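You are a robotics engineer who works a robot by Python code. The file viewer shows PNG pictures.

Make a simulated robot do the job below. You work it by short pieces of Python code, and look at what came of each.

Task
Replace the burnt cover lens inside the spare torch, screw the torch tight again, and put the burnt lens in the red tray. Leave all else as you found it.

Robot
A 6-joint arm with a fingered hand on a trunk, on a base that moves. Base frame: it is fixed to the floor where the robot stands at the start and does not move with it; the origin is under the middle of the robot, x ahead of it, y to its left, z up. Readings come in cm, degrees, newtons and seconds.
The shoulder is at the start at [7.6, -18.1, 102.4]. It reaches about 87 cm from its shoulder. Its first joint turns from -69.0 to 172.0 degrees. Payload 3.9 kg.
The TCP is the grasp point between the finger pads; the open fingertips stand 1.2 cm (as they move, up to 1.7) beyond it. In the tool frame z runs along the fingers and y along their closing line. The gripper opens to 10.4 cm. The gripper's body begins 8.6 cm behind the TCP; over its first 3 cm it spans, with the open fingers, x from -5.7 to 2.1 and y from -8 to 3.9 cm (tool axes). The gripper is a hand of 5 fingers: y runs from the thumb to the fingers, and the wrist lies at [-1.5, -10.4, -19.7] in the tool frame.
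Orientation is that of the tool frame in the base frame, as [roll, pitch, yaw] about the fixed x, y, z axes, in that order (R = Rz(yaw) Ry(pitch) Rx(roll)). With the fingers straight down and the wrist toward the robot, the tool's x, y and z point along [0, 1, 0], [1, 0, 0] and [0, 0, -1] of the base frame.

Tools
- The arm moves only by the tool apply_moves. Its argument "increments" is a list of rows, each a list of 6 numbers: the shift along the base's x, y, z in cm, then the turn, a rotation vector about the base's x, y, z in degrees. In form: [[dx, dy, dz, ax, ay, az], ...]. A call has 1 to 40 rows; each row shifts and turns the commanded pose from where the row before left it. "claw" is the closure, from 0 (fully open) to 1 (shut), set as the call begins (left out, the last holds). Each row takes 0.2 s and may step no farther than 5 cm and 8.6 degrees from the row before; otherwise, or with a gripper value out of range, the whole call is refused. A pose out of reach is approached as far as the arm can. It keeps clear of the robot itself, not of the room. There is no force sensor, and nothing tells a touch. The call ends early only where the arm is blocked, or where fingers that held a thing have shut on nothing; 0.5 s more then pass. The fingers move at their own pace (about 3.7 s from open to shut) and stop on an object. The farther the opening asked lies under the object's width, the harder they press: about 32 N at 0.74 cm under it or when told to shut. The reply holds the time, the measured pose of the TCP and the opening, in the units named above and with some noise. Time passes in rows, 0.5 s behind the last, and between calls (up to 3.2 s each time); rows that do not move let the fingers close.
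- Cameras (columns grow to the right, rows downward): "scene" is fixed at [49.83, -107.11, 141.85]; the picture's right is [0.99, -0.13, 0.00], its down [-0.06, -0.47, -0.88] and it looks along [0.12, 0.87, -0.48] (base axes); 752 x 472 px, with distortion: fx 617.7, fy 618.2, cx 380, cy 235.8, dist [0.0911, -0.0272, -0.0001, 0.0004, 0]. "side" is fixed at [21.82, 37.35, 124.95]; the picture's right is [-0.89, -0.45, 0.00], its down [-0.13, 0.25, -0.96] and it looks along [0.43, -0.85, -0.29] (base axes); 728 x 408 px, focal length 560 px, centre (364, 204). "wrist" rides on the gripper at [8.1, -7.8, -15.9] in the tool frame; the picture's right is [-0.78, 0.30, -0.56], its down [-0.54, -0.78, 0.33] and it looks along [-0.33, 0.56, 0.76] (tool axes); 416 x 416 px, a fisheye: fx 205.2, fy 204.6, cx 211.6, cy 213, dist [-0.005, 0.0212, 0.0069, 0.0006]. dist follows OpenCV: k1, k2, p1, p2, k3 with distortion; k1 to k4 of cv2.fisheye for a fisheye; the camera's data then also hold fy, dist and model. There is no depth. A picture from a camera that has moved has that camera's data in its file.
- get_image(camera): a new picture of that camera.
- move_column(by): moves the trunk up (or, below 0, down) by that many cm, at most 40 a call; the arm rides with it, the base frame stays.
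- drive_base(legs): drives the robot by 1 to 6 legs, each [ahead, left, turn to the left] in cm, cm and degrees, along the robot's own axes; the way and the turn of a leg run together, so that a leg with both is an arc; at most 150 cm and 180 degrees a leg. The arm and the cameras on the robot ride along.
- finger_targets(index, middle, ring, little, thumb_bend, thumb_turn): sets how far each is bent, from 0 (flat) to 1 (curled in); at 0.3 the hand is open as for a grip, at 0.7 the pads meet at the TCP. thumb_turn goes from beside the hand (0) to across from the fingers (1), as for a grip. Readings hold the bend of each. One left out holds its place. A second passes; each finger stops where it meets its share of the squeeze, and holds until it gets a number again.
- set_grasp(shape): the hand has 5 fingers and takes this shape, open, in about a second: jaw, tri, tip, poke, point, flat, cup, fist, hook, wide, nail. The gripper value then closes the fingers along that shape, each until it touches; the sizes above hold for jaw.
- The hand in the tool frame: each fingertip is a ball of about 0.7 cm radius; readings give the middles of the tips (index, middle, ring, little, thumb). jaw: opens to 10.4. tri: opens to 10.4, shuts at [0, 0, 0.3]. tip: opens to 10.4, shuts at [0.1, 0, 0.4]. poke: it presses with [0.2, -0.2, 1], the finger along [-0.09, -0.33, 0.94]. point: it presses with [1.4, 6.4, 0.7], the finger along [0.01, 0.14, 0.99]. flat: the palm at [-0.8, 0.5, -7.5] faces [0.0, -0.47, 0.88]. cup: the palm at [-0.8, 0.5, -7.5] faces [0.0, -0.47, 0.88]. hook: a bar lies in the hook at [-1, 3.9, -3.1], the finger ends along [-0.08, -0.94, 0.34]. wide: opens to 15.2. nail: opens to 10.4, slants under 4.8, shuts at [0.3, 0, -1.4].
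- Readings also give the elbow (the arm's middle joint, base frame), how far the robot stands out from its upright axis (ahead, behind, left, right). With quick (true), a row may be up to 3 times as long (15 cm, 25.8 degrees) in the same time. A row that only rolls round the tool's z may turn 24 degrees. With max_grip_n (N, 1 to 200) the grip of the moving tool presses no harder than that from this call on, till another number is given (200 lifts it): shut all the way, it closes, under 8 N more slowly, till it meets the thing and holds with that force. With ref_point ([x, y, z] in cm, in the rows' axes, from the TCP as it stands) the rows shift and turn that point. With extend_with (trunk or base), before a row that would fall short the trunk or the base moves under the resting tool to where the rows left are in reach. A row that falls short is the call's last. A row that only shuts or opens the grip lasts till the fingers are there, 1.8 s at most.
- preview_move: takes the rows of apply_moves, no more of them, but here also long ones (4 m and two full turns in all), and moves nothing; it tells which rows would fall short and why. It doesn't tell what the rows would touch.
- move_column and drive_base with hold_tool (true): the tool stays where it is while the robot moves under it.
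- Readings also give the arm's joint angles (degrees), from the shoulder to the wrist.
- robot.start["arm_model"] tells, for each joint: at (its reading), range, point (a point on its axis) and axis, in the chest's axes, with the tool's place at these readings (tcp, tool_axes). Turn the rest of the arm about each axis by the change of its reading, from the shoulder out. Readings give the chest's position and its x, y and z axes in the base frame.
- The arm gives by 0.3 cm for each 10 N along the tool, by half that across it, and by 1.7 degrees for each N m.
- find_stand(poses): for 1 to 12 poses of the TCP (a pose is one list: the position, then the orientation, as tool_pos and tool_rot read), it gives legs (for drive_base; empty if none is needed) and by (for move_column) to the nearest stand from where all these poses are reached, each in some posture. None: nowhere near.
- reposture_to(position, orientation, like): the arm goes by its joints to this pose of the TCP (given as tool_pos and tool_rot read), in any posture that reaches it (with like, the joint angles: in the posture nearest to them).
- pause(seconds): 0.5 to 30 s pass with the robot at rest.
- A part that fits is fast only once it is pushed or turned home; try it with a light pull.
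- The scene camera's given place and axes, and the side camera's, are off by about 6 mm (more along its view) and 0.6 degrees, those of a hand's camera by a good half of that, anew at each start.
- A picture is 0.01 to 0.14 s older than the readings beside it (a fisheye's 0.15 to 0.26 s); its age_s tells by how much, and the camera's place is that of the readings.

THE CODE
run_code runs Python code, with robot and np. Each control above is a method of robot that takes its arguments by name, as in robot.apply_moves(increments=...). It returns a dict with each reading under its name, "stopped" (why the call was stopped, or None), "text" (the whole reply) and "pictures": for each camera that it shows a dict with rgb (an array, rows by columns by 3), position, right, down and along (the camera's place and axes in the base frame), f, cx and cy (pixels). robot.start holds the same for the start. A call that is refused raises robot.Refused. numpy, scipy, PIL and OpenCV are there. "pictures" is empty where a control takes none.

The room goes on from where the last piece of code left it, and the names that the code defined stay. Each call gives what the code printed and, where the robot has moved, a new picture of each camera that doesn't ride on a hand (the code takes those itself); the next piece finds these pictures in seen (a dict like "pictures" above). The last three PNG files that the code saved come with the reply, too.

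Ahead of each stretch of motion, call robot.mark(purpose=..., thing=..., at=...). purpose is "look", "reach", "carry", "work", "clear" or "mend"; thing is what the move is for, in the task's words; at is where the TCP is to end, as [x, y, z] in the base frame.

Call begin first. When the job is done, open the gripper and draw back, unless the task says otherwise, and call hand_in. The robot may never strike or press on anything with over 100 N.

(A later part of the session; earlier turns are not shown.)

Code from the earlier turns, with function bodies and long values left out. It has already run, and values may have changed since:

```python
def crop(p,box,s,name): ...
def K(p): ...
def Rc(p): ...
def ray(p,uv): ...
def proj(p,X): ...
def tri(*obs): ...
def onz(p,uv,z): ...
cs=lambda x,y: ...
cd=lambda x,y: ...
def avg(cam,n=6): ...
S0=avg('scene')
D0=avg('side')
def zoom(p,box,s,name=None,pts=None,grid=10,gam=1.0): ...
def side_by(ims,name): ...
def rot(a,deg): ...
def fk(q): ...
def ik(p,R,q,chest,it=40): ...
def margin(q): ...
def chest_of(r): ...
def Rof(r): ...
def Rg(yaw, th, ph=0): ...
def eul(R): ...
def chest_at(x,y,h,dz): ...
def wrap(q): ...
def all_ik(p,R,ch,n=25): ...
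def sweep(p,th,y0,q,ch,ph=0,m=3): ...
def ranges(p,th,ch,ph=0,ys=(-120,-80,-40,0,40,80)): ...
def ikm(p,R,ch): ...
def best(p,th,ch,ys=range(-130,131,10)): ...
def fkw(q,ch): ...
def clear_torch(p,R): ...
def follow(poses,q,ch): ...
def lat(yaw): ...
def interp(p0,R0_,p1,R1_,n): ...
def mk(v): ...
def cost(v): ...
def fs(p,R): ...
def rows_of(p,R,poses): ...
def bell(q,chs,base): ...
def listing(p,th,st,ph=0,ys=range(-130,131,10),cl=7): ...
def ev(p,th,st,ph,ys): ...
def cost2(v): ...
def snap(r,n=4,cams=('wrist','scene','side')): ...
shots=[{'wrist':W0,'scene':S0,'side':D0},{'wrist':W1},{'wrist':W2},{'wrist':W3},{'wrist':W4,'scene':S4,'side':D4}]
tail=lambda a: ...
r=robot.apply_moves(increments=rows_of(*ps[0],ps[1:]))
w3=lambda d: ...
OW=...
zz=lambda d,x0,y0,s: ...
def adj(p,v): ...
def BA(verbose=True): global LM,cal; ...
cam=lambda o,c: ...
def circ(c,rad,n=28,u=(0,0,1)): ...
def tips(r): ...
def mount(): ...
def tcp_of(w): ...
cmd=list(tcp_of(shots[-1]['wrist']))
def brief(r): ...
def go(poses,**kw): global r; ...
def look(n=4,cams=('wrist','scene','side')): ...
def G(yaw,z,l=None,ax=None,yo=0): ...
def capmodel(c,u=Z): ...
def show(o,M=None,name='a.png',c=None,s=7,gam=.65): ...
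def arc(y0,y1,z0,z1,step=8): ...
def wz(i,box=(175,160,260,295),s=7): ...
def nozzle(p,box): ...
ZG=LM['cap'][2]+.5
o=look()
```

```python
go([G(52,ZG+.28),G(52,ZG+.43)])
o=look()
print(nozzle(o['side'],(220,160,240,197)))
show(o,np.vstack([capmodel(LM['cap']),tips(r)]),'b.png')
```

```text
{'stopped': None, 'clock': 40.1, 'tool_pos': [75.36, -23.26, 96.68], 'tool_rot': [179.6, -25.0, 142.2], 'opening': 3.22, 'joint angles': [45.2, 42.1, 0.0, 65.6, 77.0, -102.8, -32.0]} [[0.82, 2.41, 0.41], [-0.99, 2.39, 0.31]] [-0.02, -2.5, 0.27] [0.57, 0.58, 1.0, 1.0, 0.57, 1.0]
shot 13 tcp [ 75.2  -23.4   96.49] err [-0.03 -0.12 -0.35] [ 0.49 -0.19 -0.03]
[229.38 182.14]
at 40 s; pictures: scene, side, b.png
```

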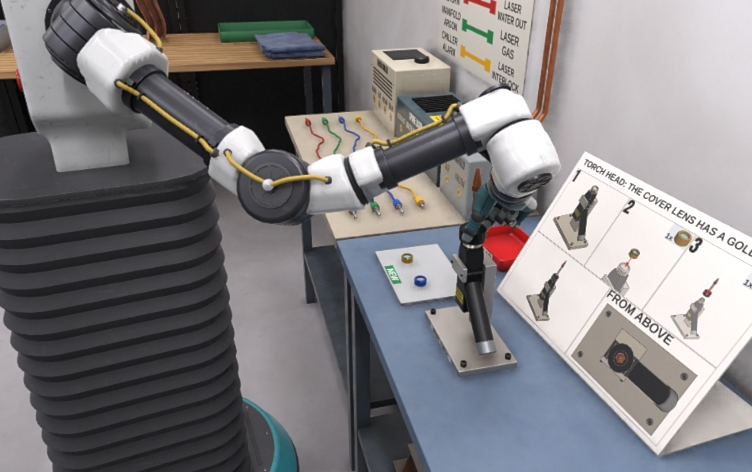

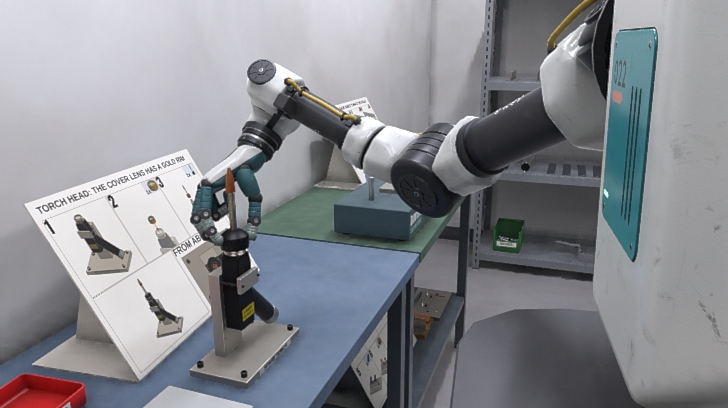

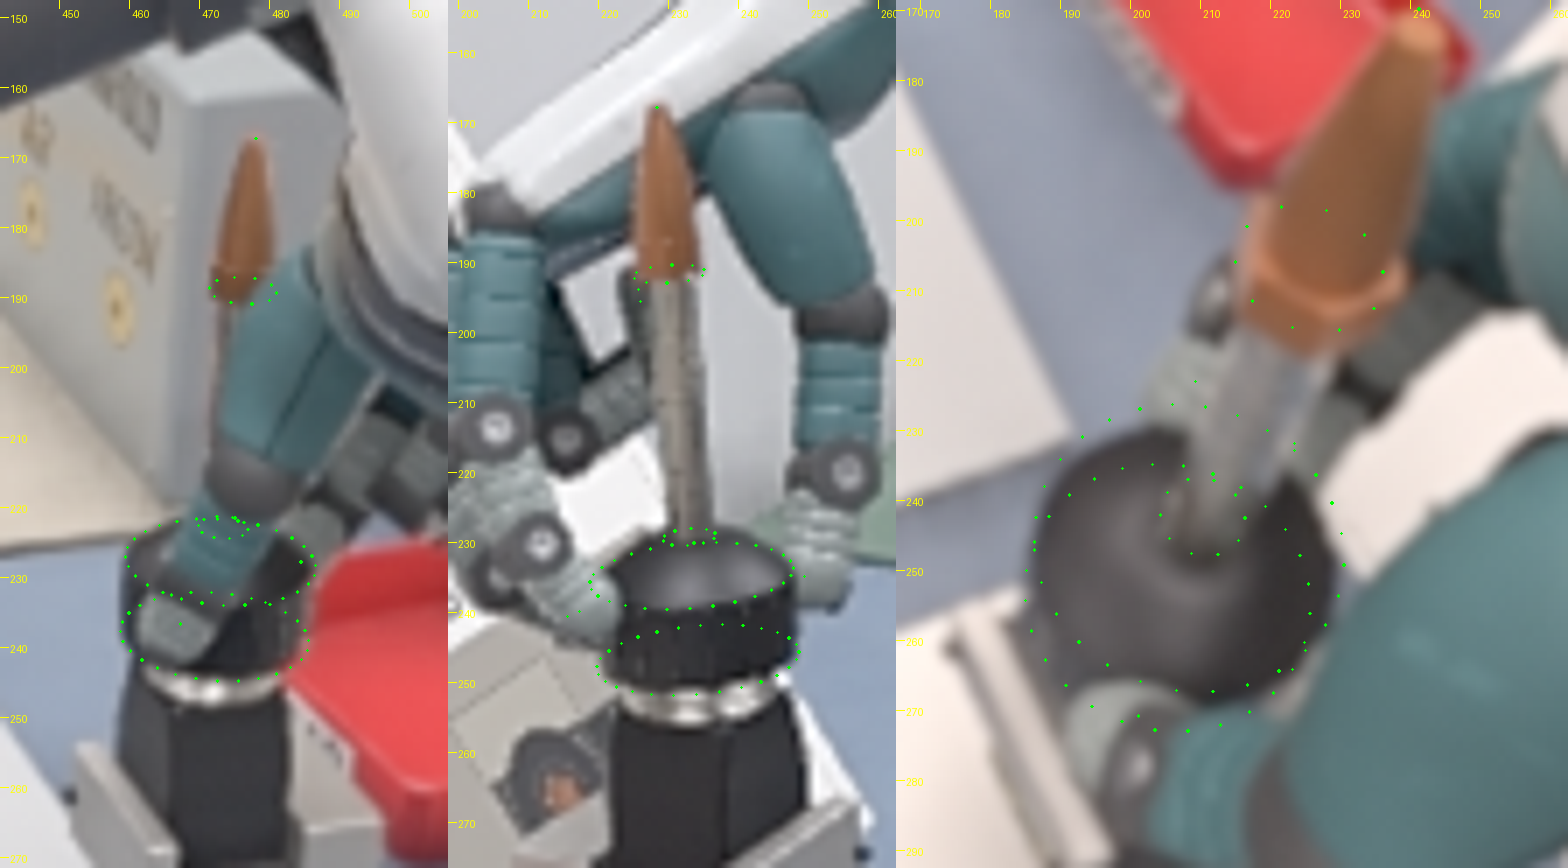

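```python
go([G(52,ZG+.15)]*3,claw=.47)
go(arc(52,-100,ZG+.15,ZG+.08,8.5))
go([tuple(cmd)],claw=1,max_grip_n=25)
o=look(2)
print(nozzle(S0,(468,160,486,196)),nozzle(o['scene'],(468,160,486,196)))
go(arc(-100,-20,ZG+.08,ZG+.45))
o=look()
side_by([wz(-2),wz(-1)],'a.png')
show(o,np.vstack([capmodel(LM['cap']),tips(r)]),'b.png')
```

```text
{'stopped': None, 'clock': 41.3, 'tool_pos': [75.4, -23.4, 96.67], 'tool_rot': [-179.9, -24.9, 141.8], 'opening': 5.57, 'joint angles': [45.7, 41.8, 0.0, 65.2, 76.2, -103.1, -31.9]} [[0.84, 3.59, 0.39], [-0.85, 3.44, 0.39]] [0.01, -3.6, 0.32] [0.49, 0.49, 0.98, 0.98, 0.49, 1.0]
{'stopped': None, 'clock': 45.4, 'tool_pos': [75.13, -23.23, 96.69], 'tool_rot': [-179.7, -24.8, -10.4], 'opening': 5.55, 'joint angles': [32.1, 8.6, 0.0, 90.7, -37.9, -109.0, 102.8]} [[0.84, 3.59, 0.39], [-0.85, 3.44, 0.39]] [0.01, -3.6, 0.32] [0.49, 0.49, 0.95, 0.96, 0.49, 1.0]
{'stopped': None, 'clock': 46.9, 'tool_pos': [75.04, -23.18, 96.63], 'tool_rot': [-179.8, -24.8, -10.1], 'opening': 3.48, 'joint angles': [31.9, 8.6, 0.0, 90.8, -37.9, -109.1, 102.7]} [[0.87, 2.42, 0.44], [-0.83, 2.46, 0.29]] [0.0, -2.48, 0.28] [0.57, 0.57, 0.98, 0.98, 0.57, 1.0]
shot 14 tcp [ 74.96 -23.26  96.58] err [-0.06 -0.08  0.1 ] [ 0.29  0.16 -0.02]
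[476.66 181.6 ] [476.76 181.01]
{'stopped': None, 'clock': 49.3, 'tool_pos': [75.17, -23.46, 96.8], 'tool_rot': [-179.8, -24.7, 70.1], 'opening': 3.15, 'joint angles': [7.4, 52.7, 0.0, 112.6, 38.9, -68.9, 62.1]} [[0.87, 2.42, 0.44], [-1.0, 2.27, 0.33]] [0.0, -2.48, 0.28] [0.57, 0.58, 1.0, 1.0, 0.57, 1.0]
shot 15 tcp [ 75.1  -23.37  96.86] err [ 0.   -0.06  0.01] [-0.21  0.17  0.05]
at 49 s; pictures: scene, side, a.png, b.png
```

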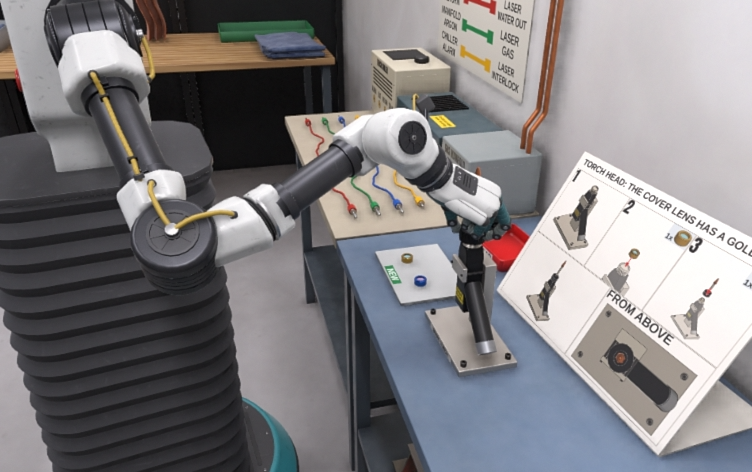

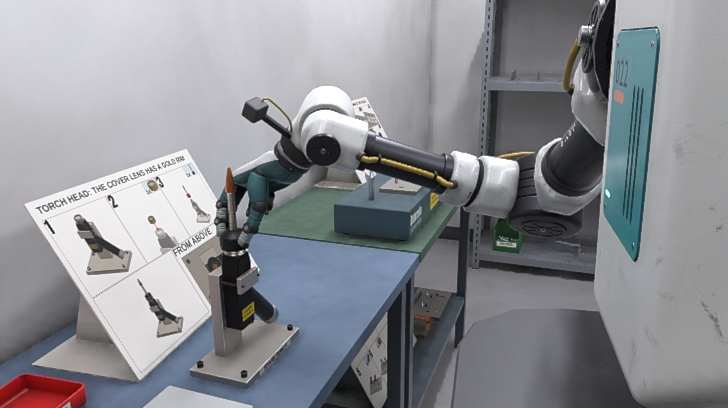

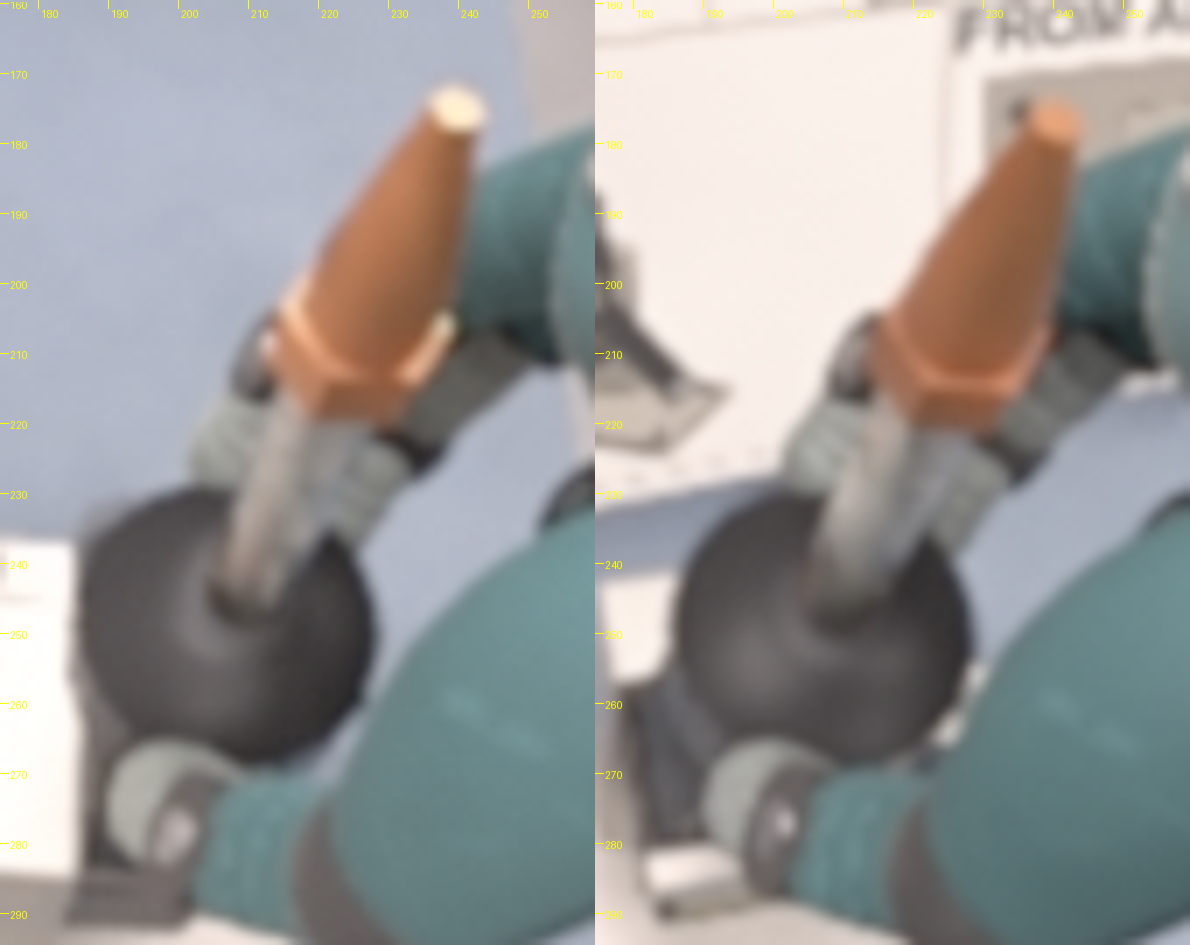

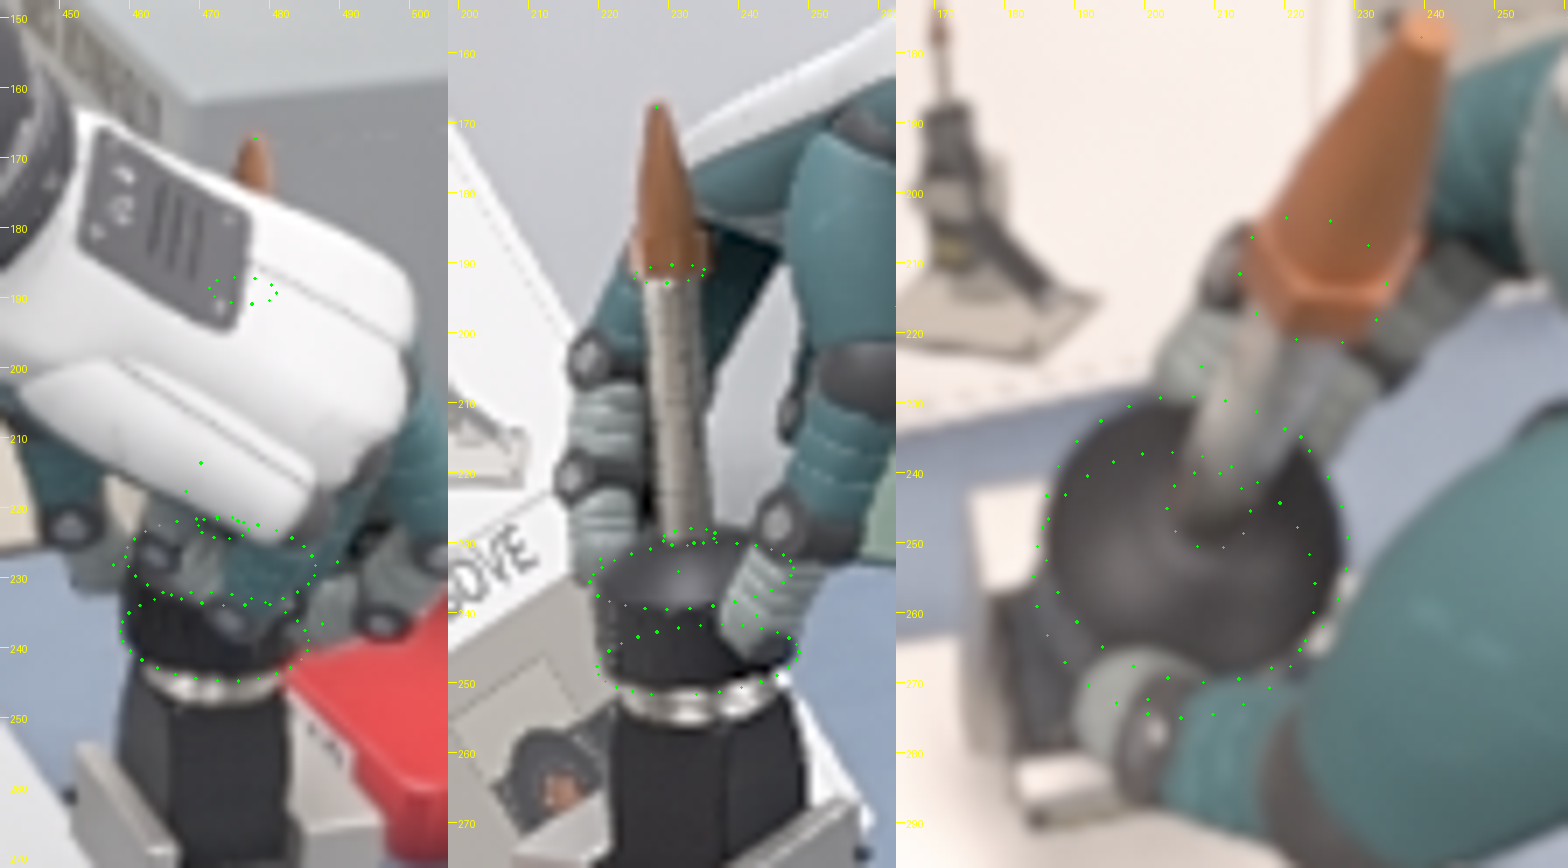

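```python
print(nozzle(o['side'],(220,155,240,197)))
go(arc(-20,52,ZG+.45,ZG+.62))
o=look()
print(nozzle(o['side'],(220,155,240,197)))
side_by([wz(-2),wz(-1)],'a.png')
show(o,np.vstack([capmodel(LM['cap']),tips(r)]),'b.png')
```

```text
[230.04 182.77]
{'stopped': None, 'clock': 51.5, 'tool_pos': [75.45, -23.38, 96.81], 'tool_rot': [179.7, -24.9, 142.1], 'opening': 3.02, 'joint angles': [45.2, 42.3, 0.0, 66.3, 77.1, -103.0, -31.3]} [[0.87, 2.42, 0.44], [-1.0, 2.27, 0.33]] [0.0, -2.48, 0.28] [0.57, 0.58, 1.0, 1.0, 0.57, 1.0]
shot 16 tcp [ 75.31 -23.36  96.83] err [ 0.08 -0.09 -0.2 ] [ 0.08 -0.32 -0.1 ]
[229.27 182.09]
at 51 s; pictures: scene, side, a.png, b.png
```

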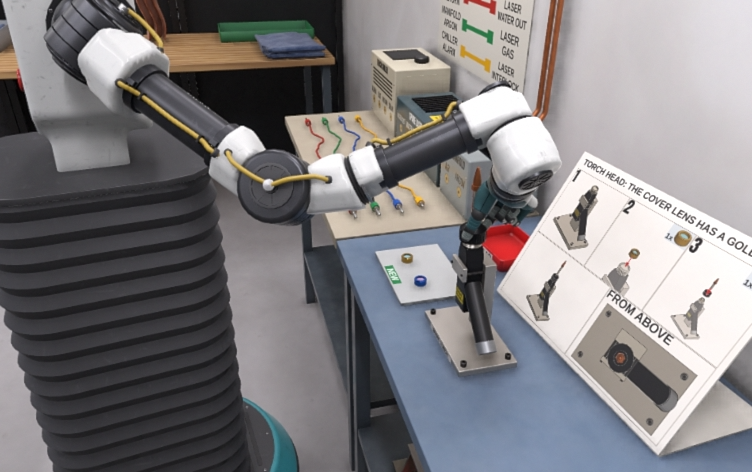

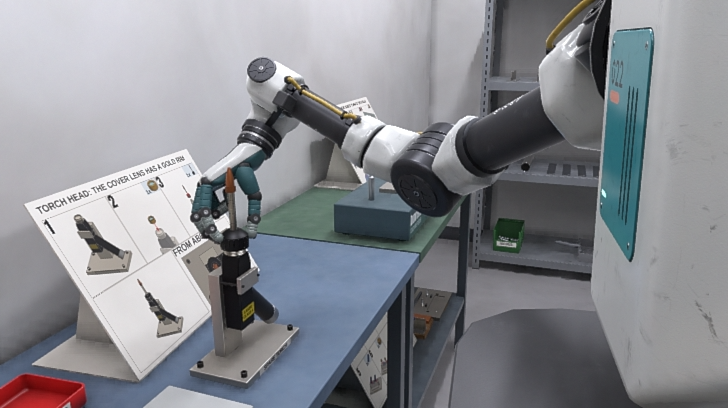

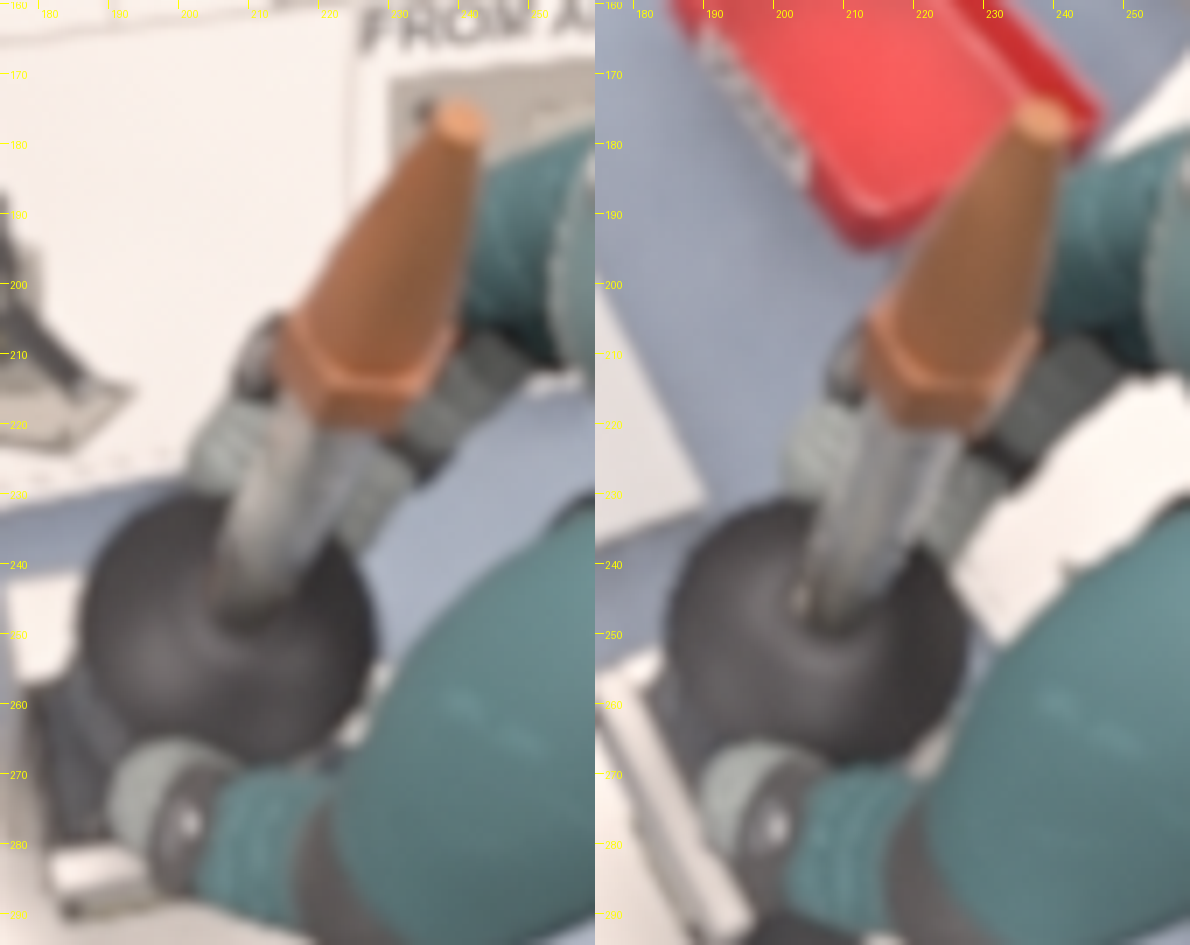

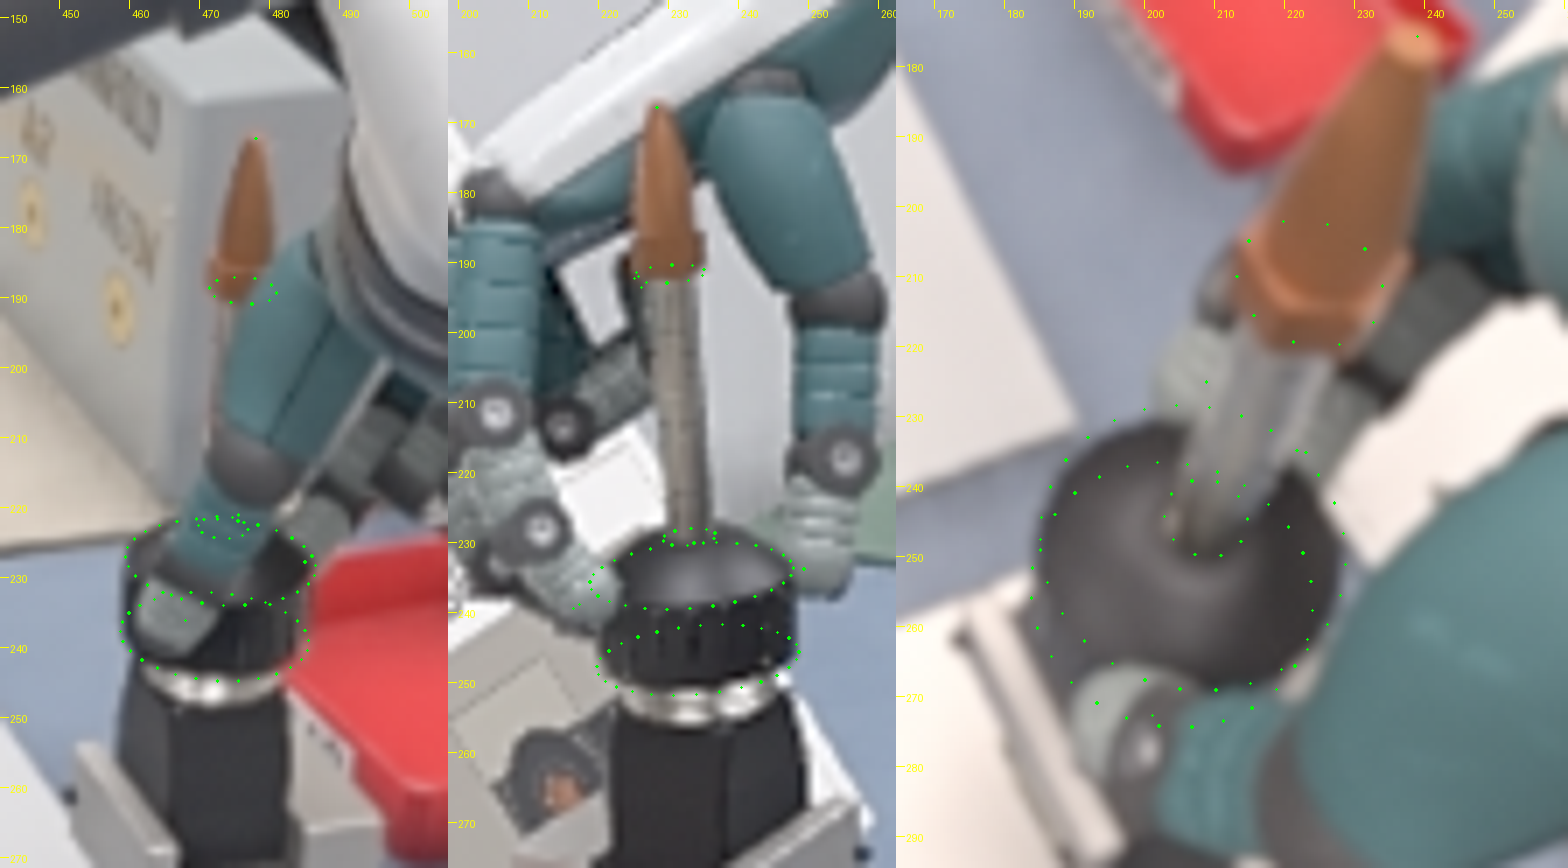

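```python
go([G(52,ZG+.3)]*3,claw=.47)
go(arc(52,-100,ZG+.3,ZG-.02,8.5))
go([tuple(cmd)],claw=1,max_grip_n=25)
o=look(2)
go(arc(-100,0,ZG-.02,ZG+.4))
o=look()
print(nozzle(o['side'],(220,155,240,197)))
side_by([wz(-2),wz(-1)],'a.png')
show(o,np.vstack([capmodel(LM['cap']),tips(r)]),'b.png')
```

```text
{'stopped': None, 'clock': 52.7, 'tool_pos': [75.28, -23.28, 96.93], 'tool_rot': [179.9, -24.9, 141.8], 'opening': 5.52, 'joint angles': [45.7, 42.0, 0.0, 65.4, 76.6, -103.1, -31.6]} [[0.77, 3.45, 0.37], [-0.88, 3.37, 0.46]] [0.08, -3.67, 0.28] [0.49, 0.49, 0.97, 0.97, 0.5, 1.0]
{'stopped': None, 'clock': 56.8, 'tool_pos': [75.14, -23.2, 96.57], 'tool_rot': [179.9, -25.0, -10.0], 'opening': 5.52, 'joint angles': [31.8, 8.5, 0.0, 90.7, -38.2, -108.6, 102.7]} [[0.77, 3.45, 0.37], [-0.88, 3.37, 0.46]] [0.08, -3.67, 0.28] [0.49, 0.49, 0.95, 0.96, 0.5, 1.0]
{'stopped': None, 'clock': 58.5, 'tool_pos': [75.09, -23.24, 96.53], 'tool_rot': [179.7, -24.9, -9.8], 'opening': 3.45, 'joint angles': [31.7, 8.4, 0.0, 90.8, -38.3, -108.6, 102.5]} [[0.86, 2.36, 0.37], [-0.86, 2.45, 0.34]] [0.08, -2.49, 0.31] [0.57, 0.58, 0.99, 1.0, 0.56, 1.0]
shot 17 tcp [ 74.92 -23.18  96.54] err [-0.1   0.01  0.15] [-0.16  0.16  0.16]
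{'stopped': None, 'clock': 61.5, 'tool_pos': [75.27, -23.49, 96.58], 'tool_rot': [179.9, -25.1, 90.2], 'opening': 3.03, 'joint angles': [9.9, 58.4, 0.0, 105.4, 61.9, -62.0, 36.4]} [[0.86, 2.36, 0.37], [-0.98, 2.35, 0.27]] [0.08, -2.49, 0.31] [0.57, 0.58, 1.0, 1.0, 0.58, 1.0]
shot 18 tcp [ 75.16 -23.49  96.66] err [ 0.03 -0.16 -0.15] [ 0.09 -0.2   0.08]
[229.59 182.02]
at 62 s; pictures: scene, side, a.png, b.png
```

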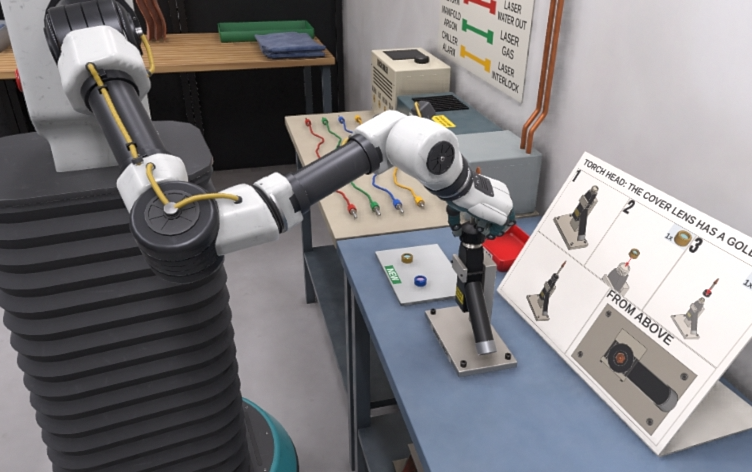

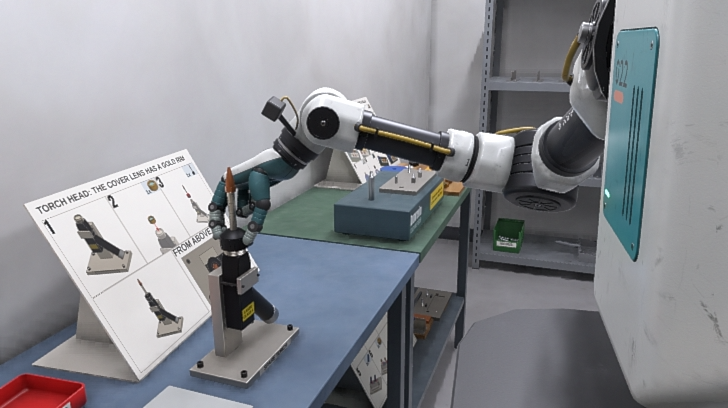

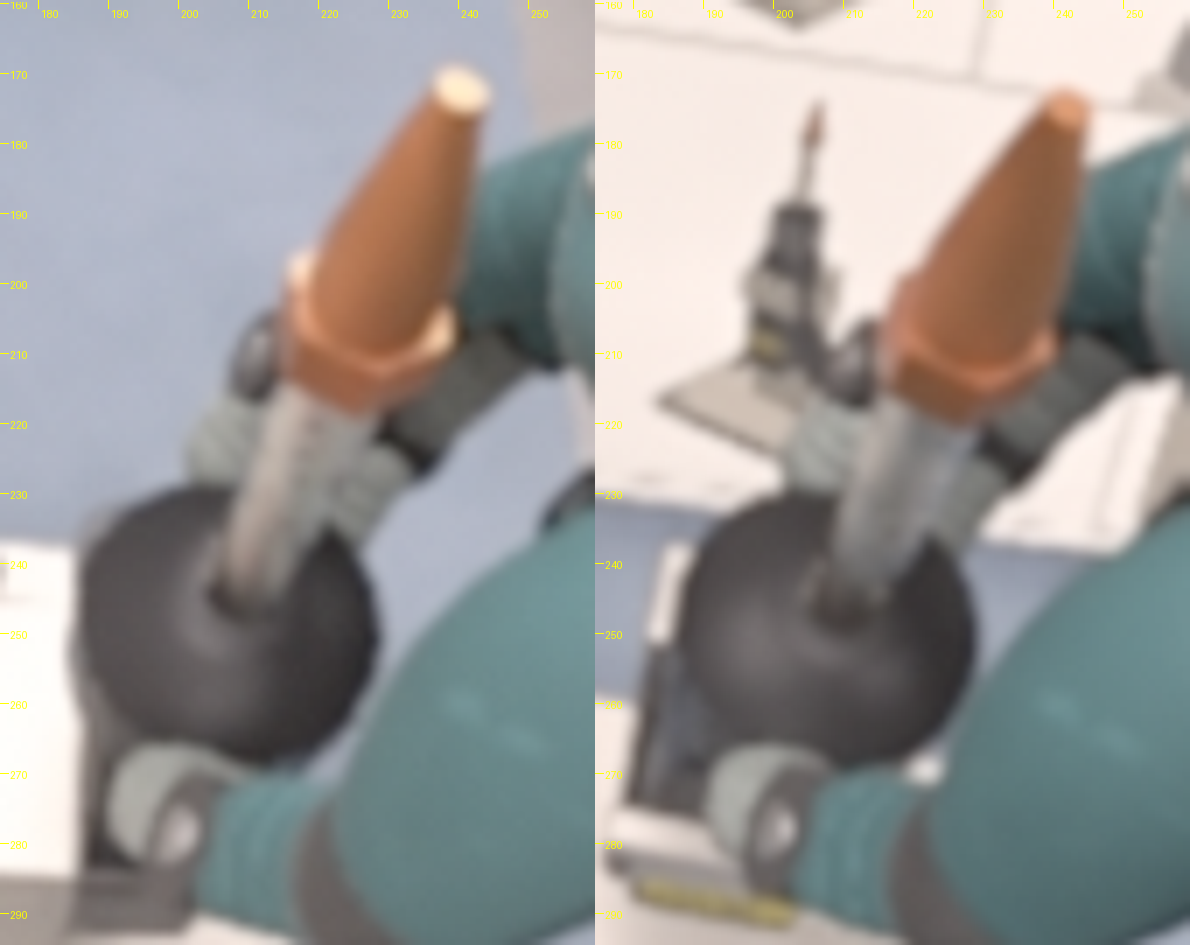

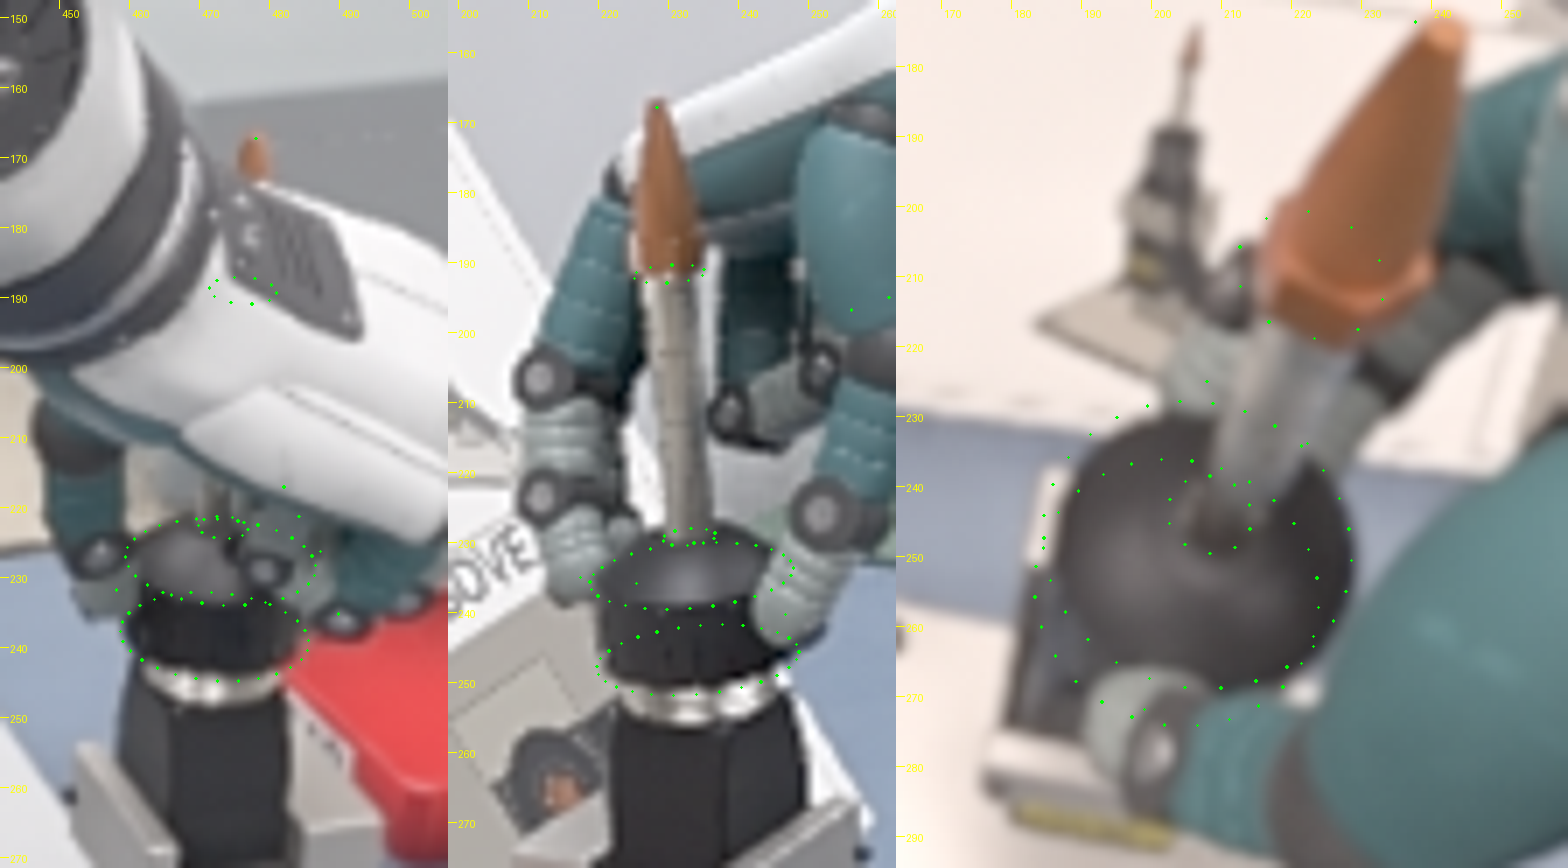

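```python
go(arc(0,54,ZG+.4,ZG+.6))
o=look()
print(nozzle(o['side'],(220,155,240,197)))
side_by([wz(-2),wz(-1)],'a.png')
side_by([zoom(shots[i]['side'],(212,160,256,265),7,gam=.65) for i in (0,10,12,16,-1)],'b.png')
```

```text
{'stopped': None, 'clock': 63.3, 'tool_pos': [75.38, -23.32, 96.71], 'tool_rot': [179.8, -24.9, 144.4], 'opening': 2.94, 'joint angles': [47.0, 41.2, 0.0, 63.8, 76.0, -105.0, -34.1]} [[0.77, 2.27, 0.4], [-1.02, 2.13, 0.33]] [-0.11, -2.56, 0.29] [0.57, 0.59, 1.0, 1.0, 0.58, 1.0]
shot 19 tcp [ 75.29 -23.26  96.6 ] err [ 0.06  0.01 -0.41] [ 0.19 -0.12  0.4 ]
[229.38 181.6 ]
at 63 s; pictures: scene, side, a.png, b.png
```

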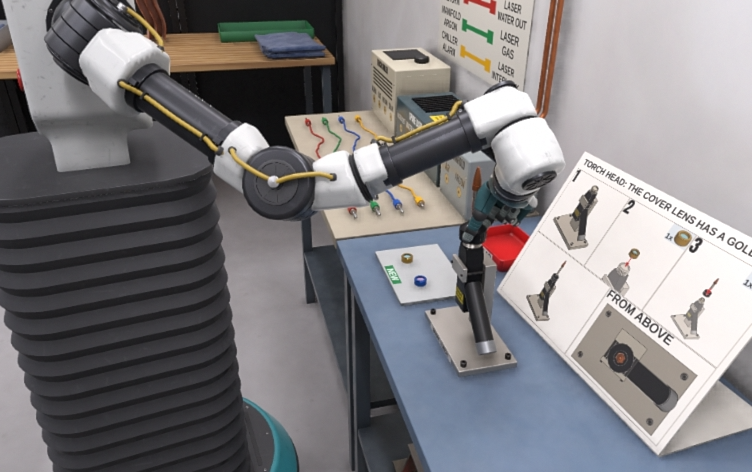

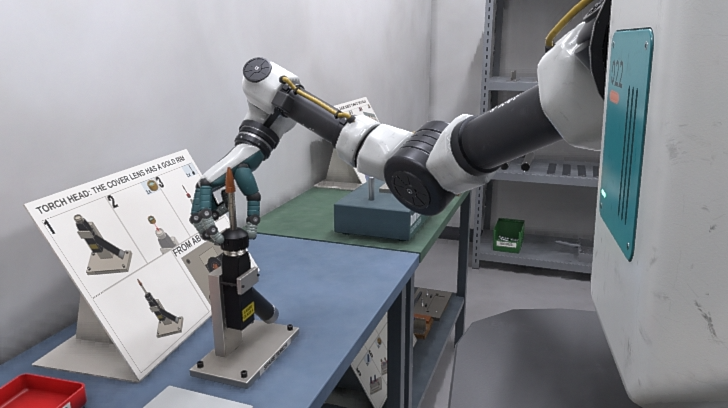

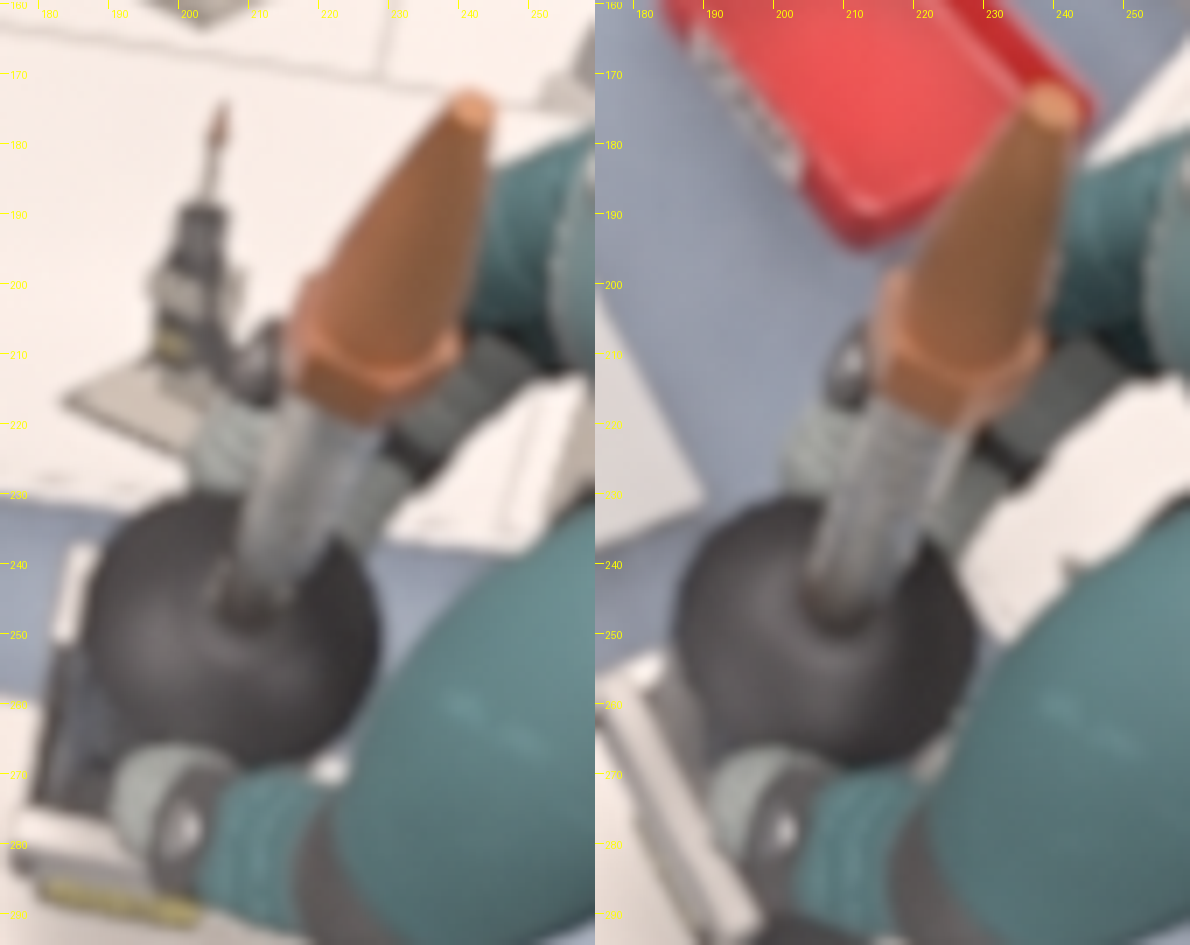

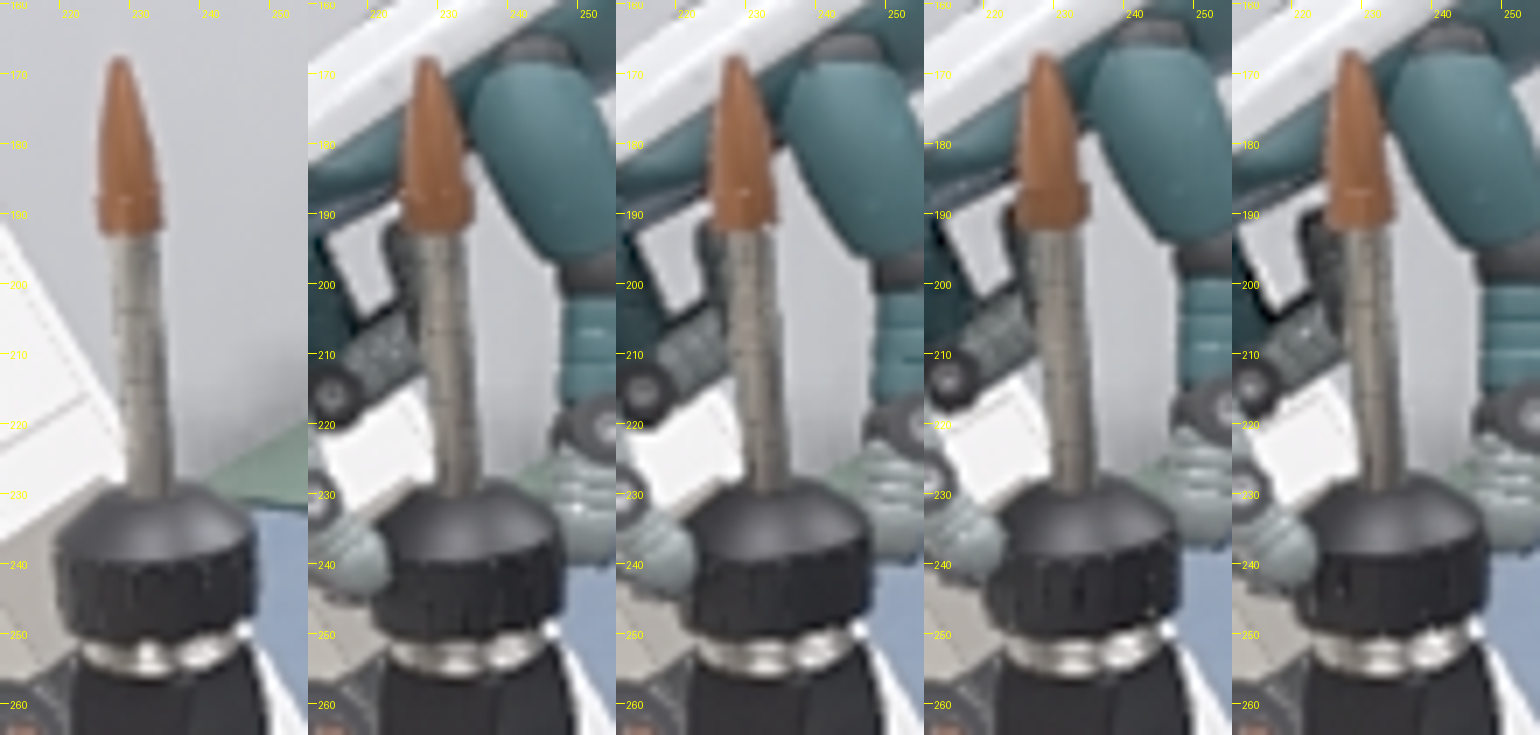

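```python
go([G(54,ZG+.2)]*3,claw=.47)
go(arc(54,-100,ZG+.2,ZG+.03,8.5))
go([tuple(cmd)],claw=1,max_grip_n=25)
o=look(2)
go(arc(-100,-20,ZG+.03,ZG+.5)+arc(-20,28,ZG+.5,ZG+.6))
o=look()
print(nozzle(o['side'],(220,155,240,197)))
side_by([wz(-2),wz(-1)],'a.png')
side_by([zoom(shots[i]['side'],(212,160,256,265),7,gam=.65) for i in (0,12,16,19,-1)],'b.png')
```

```text
{'stopped': None, 'clock': 64.4, 'tool_pos': [75.37, -23.26, 96.71], 'tool_rot': [-179.8, -25.1, 144.0], 'opening': 5.56, 'joint angles': [47.6, 40.8, 0.0, 62.8, 75.0, -105.1, -34.4]} [[0.86, 3.38, 0.42], [-0.88, 3.47, 0.37]] [-0.04, -3.64, 0.31] [0.49, 0.49, 0.97, 0.98, 0.49, 1.0]
{'stopped': None, 'clock': 68.7, 'tool_pos': [75.02, -23.24, 96.54], 'tool_rot': [-179.7, -24.8, -10.3], 'opening': 5.51, 'joint angles': [31.8, 8.5, 0.0, 90.6, -38.0, -108.8, 103.0]} [[0.86, 3.38, 0.42], [-0.93, 3.44, 0.45]] [0.05, -3.6, 0.36] [0.49, 0.49, 0.95, 0.96, 0.49, 1.0]
{'stopped': None, 'clock': 70.4, 'tool_pos': [74.96, -23.23, 96.55], 'tool_rot': [-179.9, -24.8, -10.0], 'opening': 3.11, 'joint angles': [31.7, 8.5, 0.0, 90.8, -38.0, -108.8, 102.7]} [[0.92, 2.43, 0.43], [-0.84, 2.21, 0.35]] [-0.01, -2.46, 0.32] [0.57, 0.58, 0.99, 1.0, 0.57, 1.0]
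shot 20 tcp [ 74.91 -23.27  96.52] err [-0.1  -0.08  0.09] [0.07 0.05 0.02]
{'stopped': None, 'clock': 74.1, 'tool_pos': [75.33, -23.41, 96.8], 'tool_rot': [-179.9, -24.8, 118.1], 'opening': 2.9, 'joint angles': [27.0, 51.6, 0.0, 87.6, 79.9, -80.9, -3.4]} [[0.85, 2.26, 0.39], [-1.0, 2.2, 0.41]] [-0.07, -2.53, 0.3] [0.58, 0.58, 1.0, 1.0, 0.58, 1.0]
shot 21 tcp [ 75.3  -23.34  96.66] err [ 0.11 -0.03 -0.35] [-0.1   0.01  0.16]
[229.54 182.21]
at 74 s; pictures: scene, side, a.png, b.png
```

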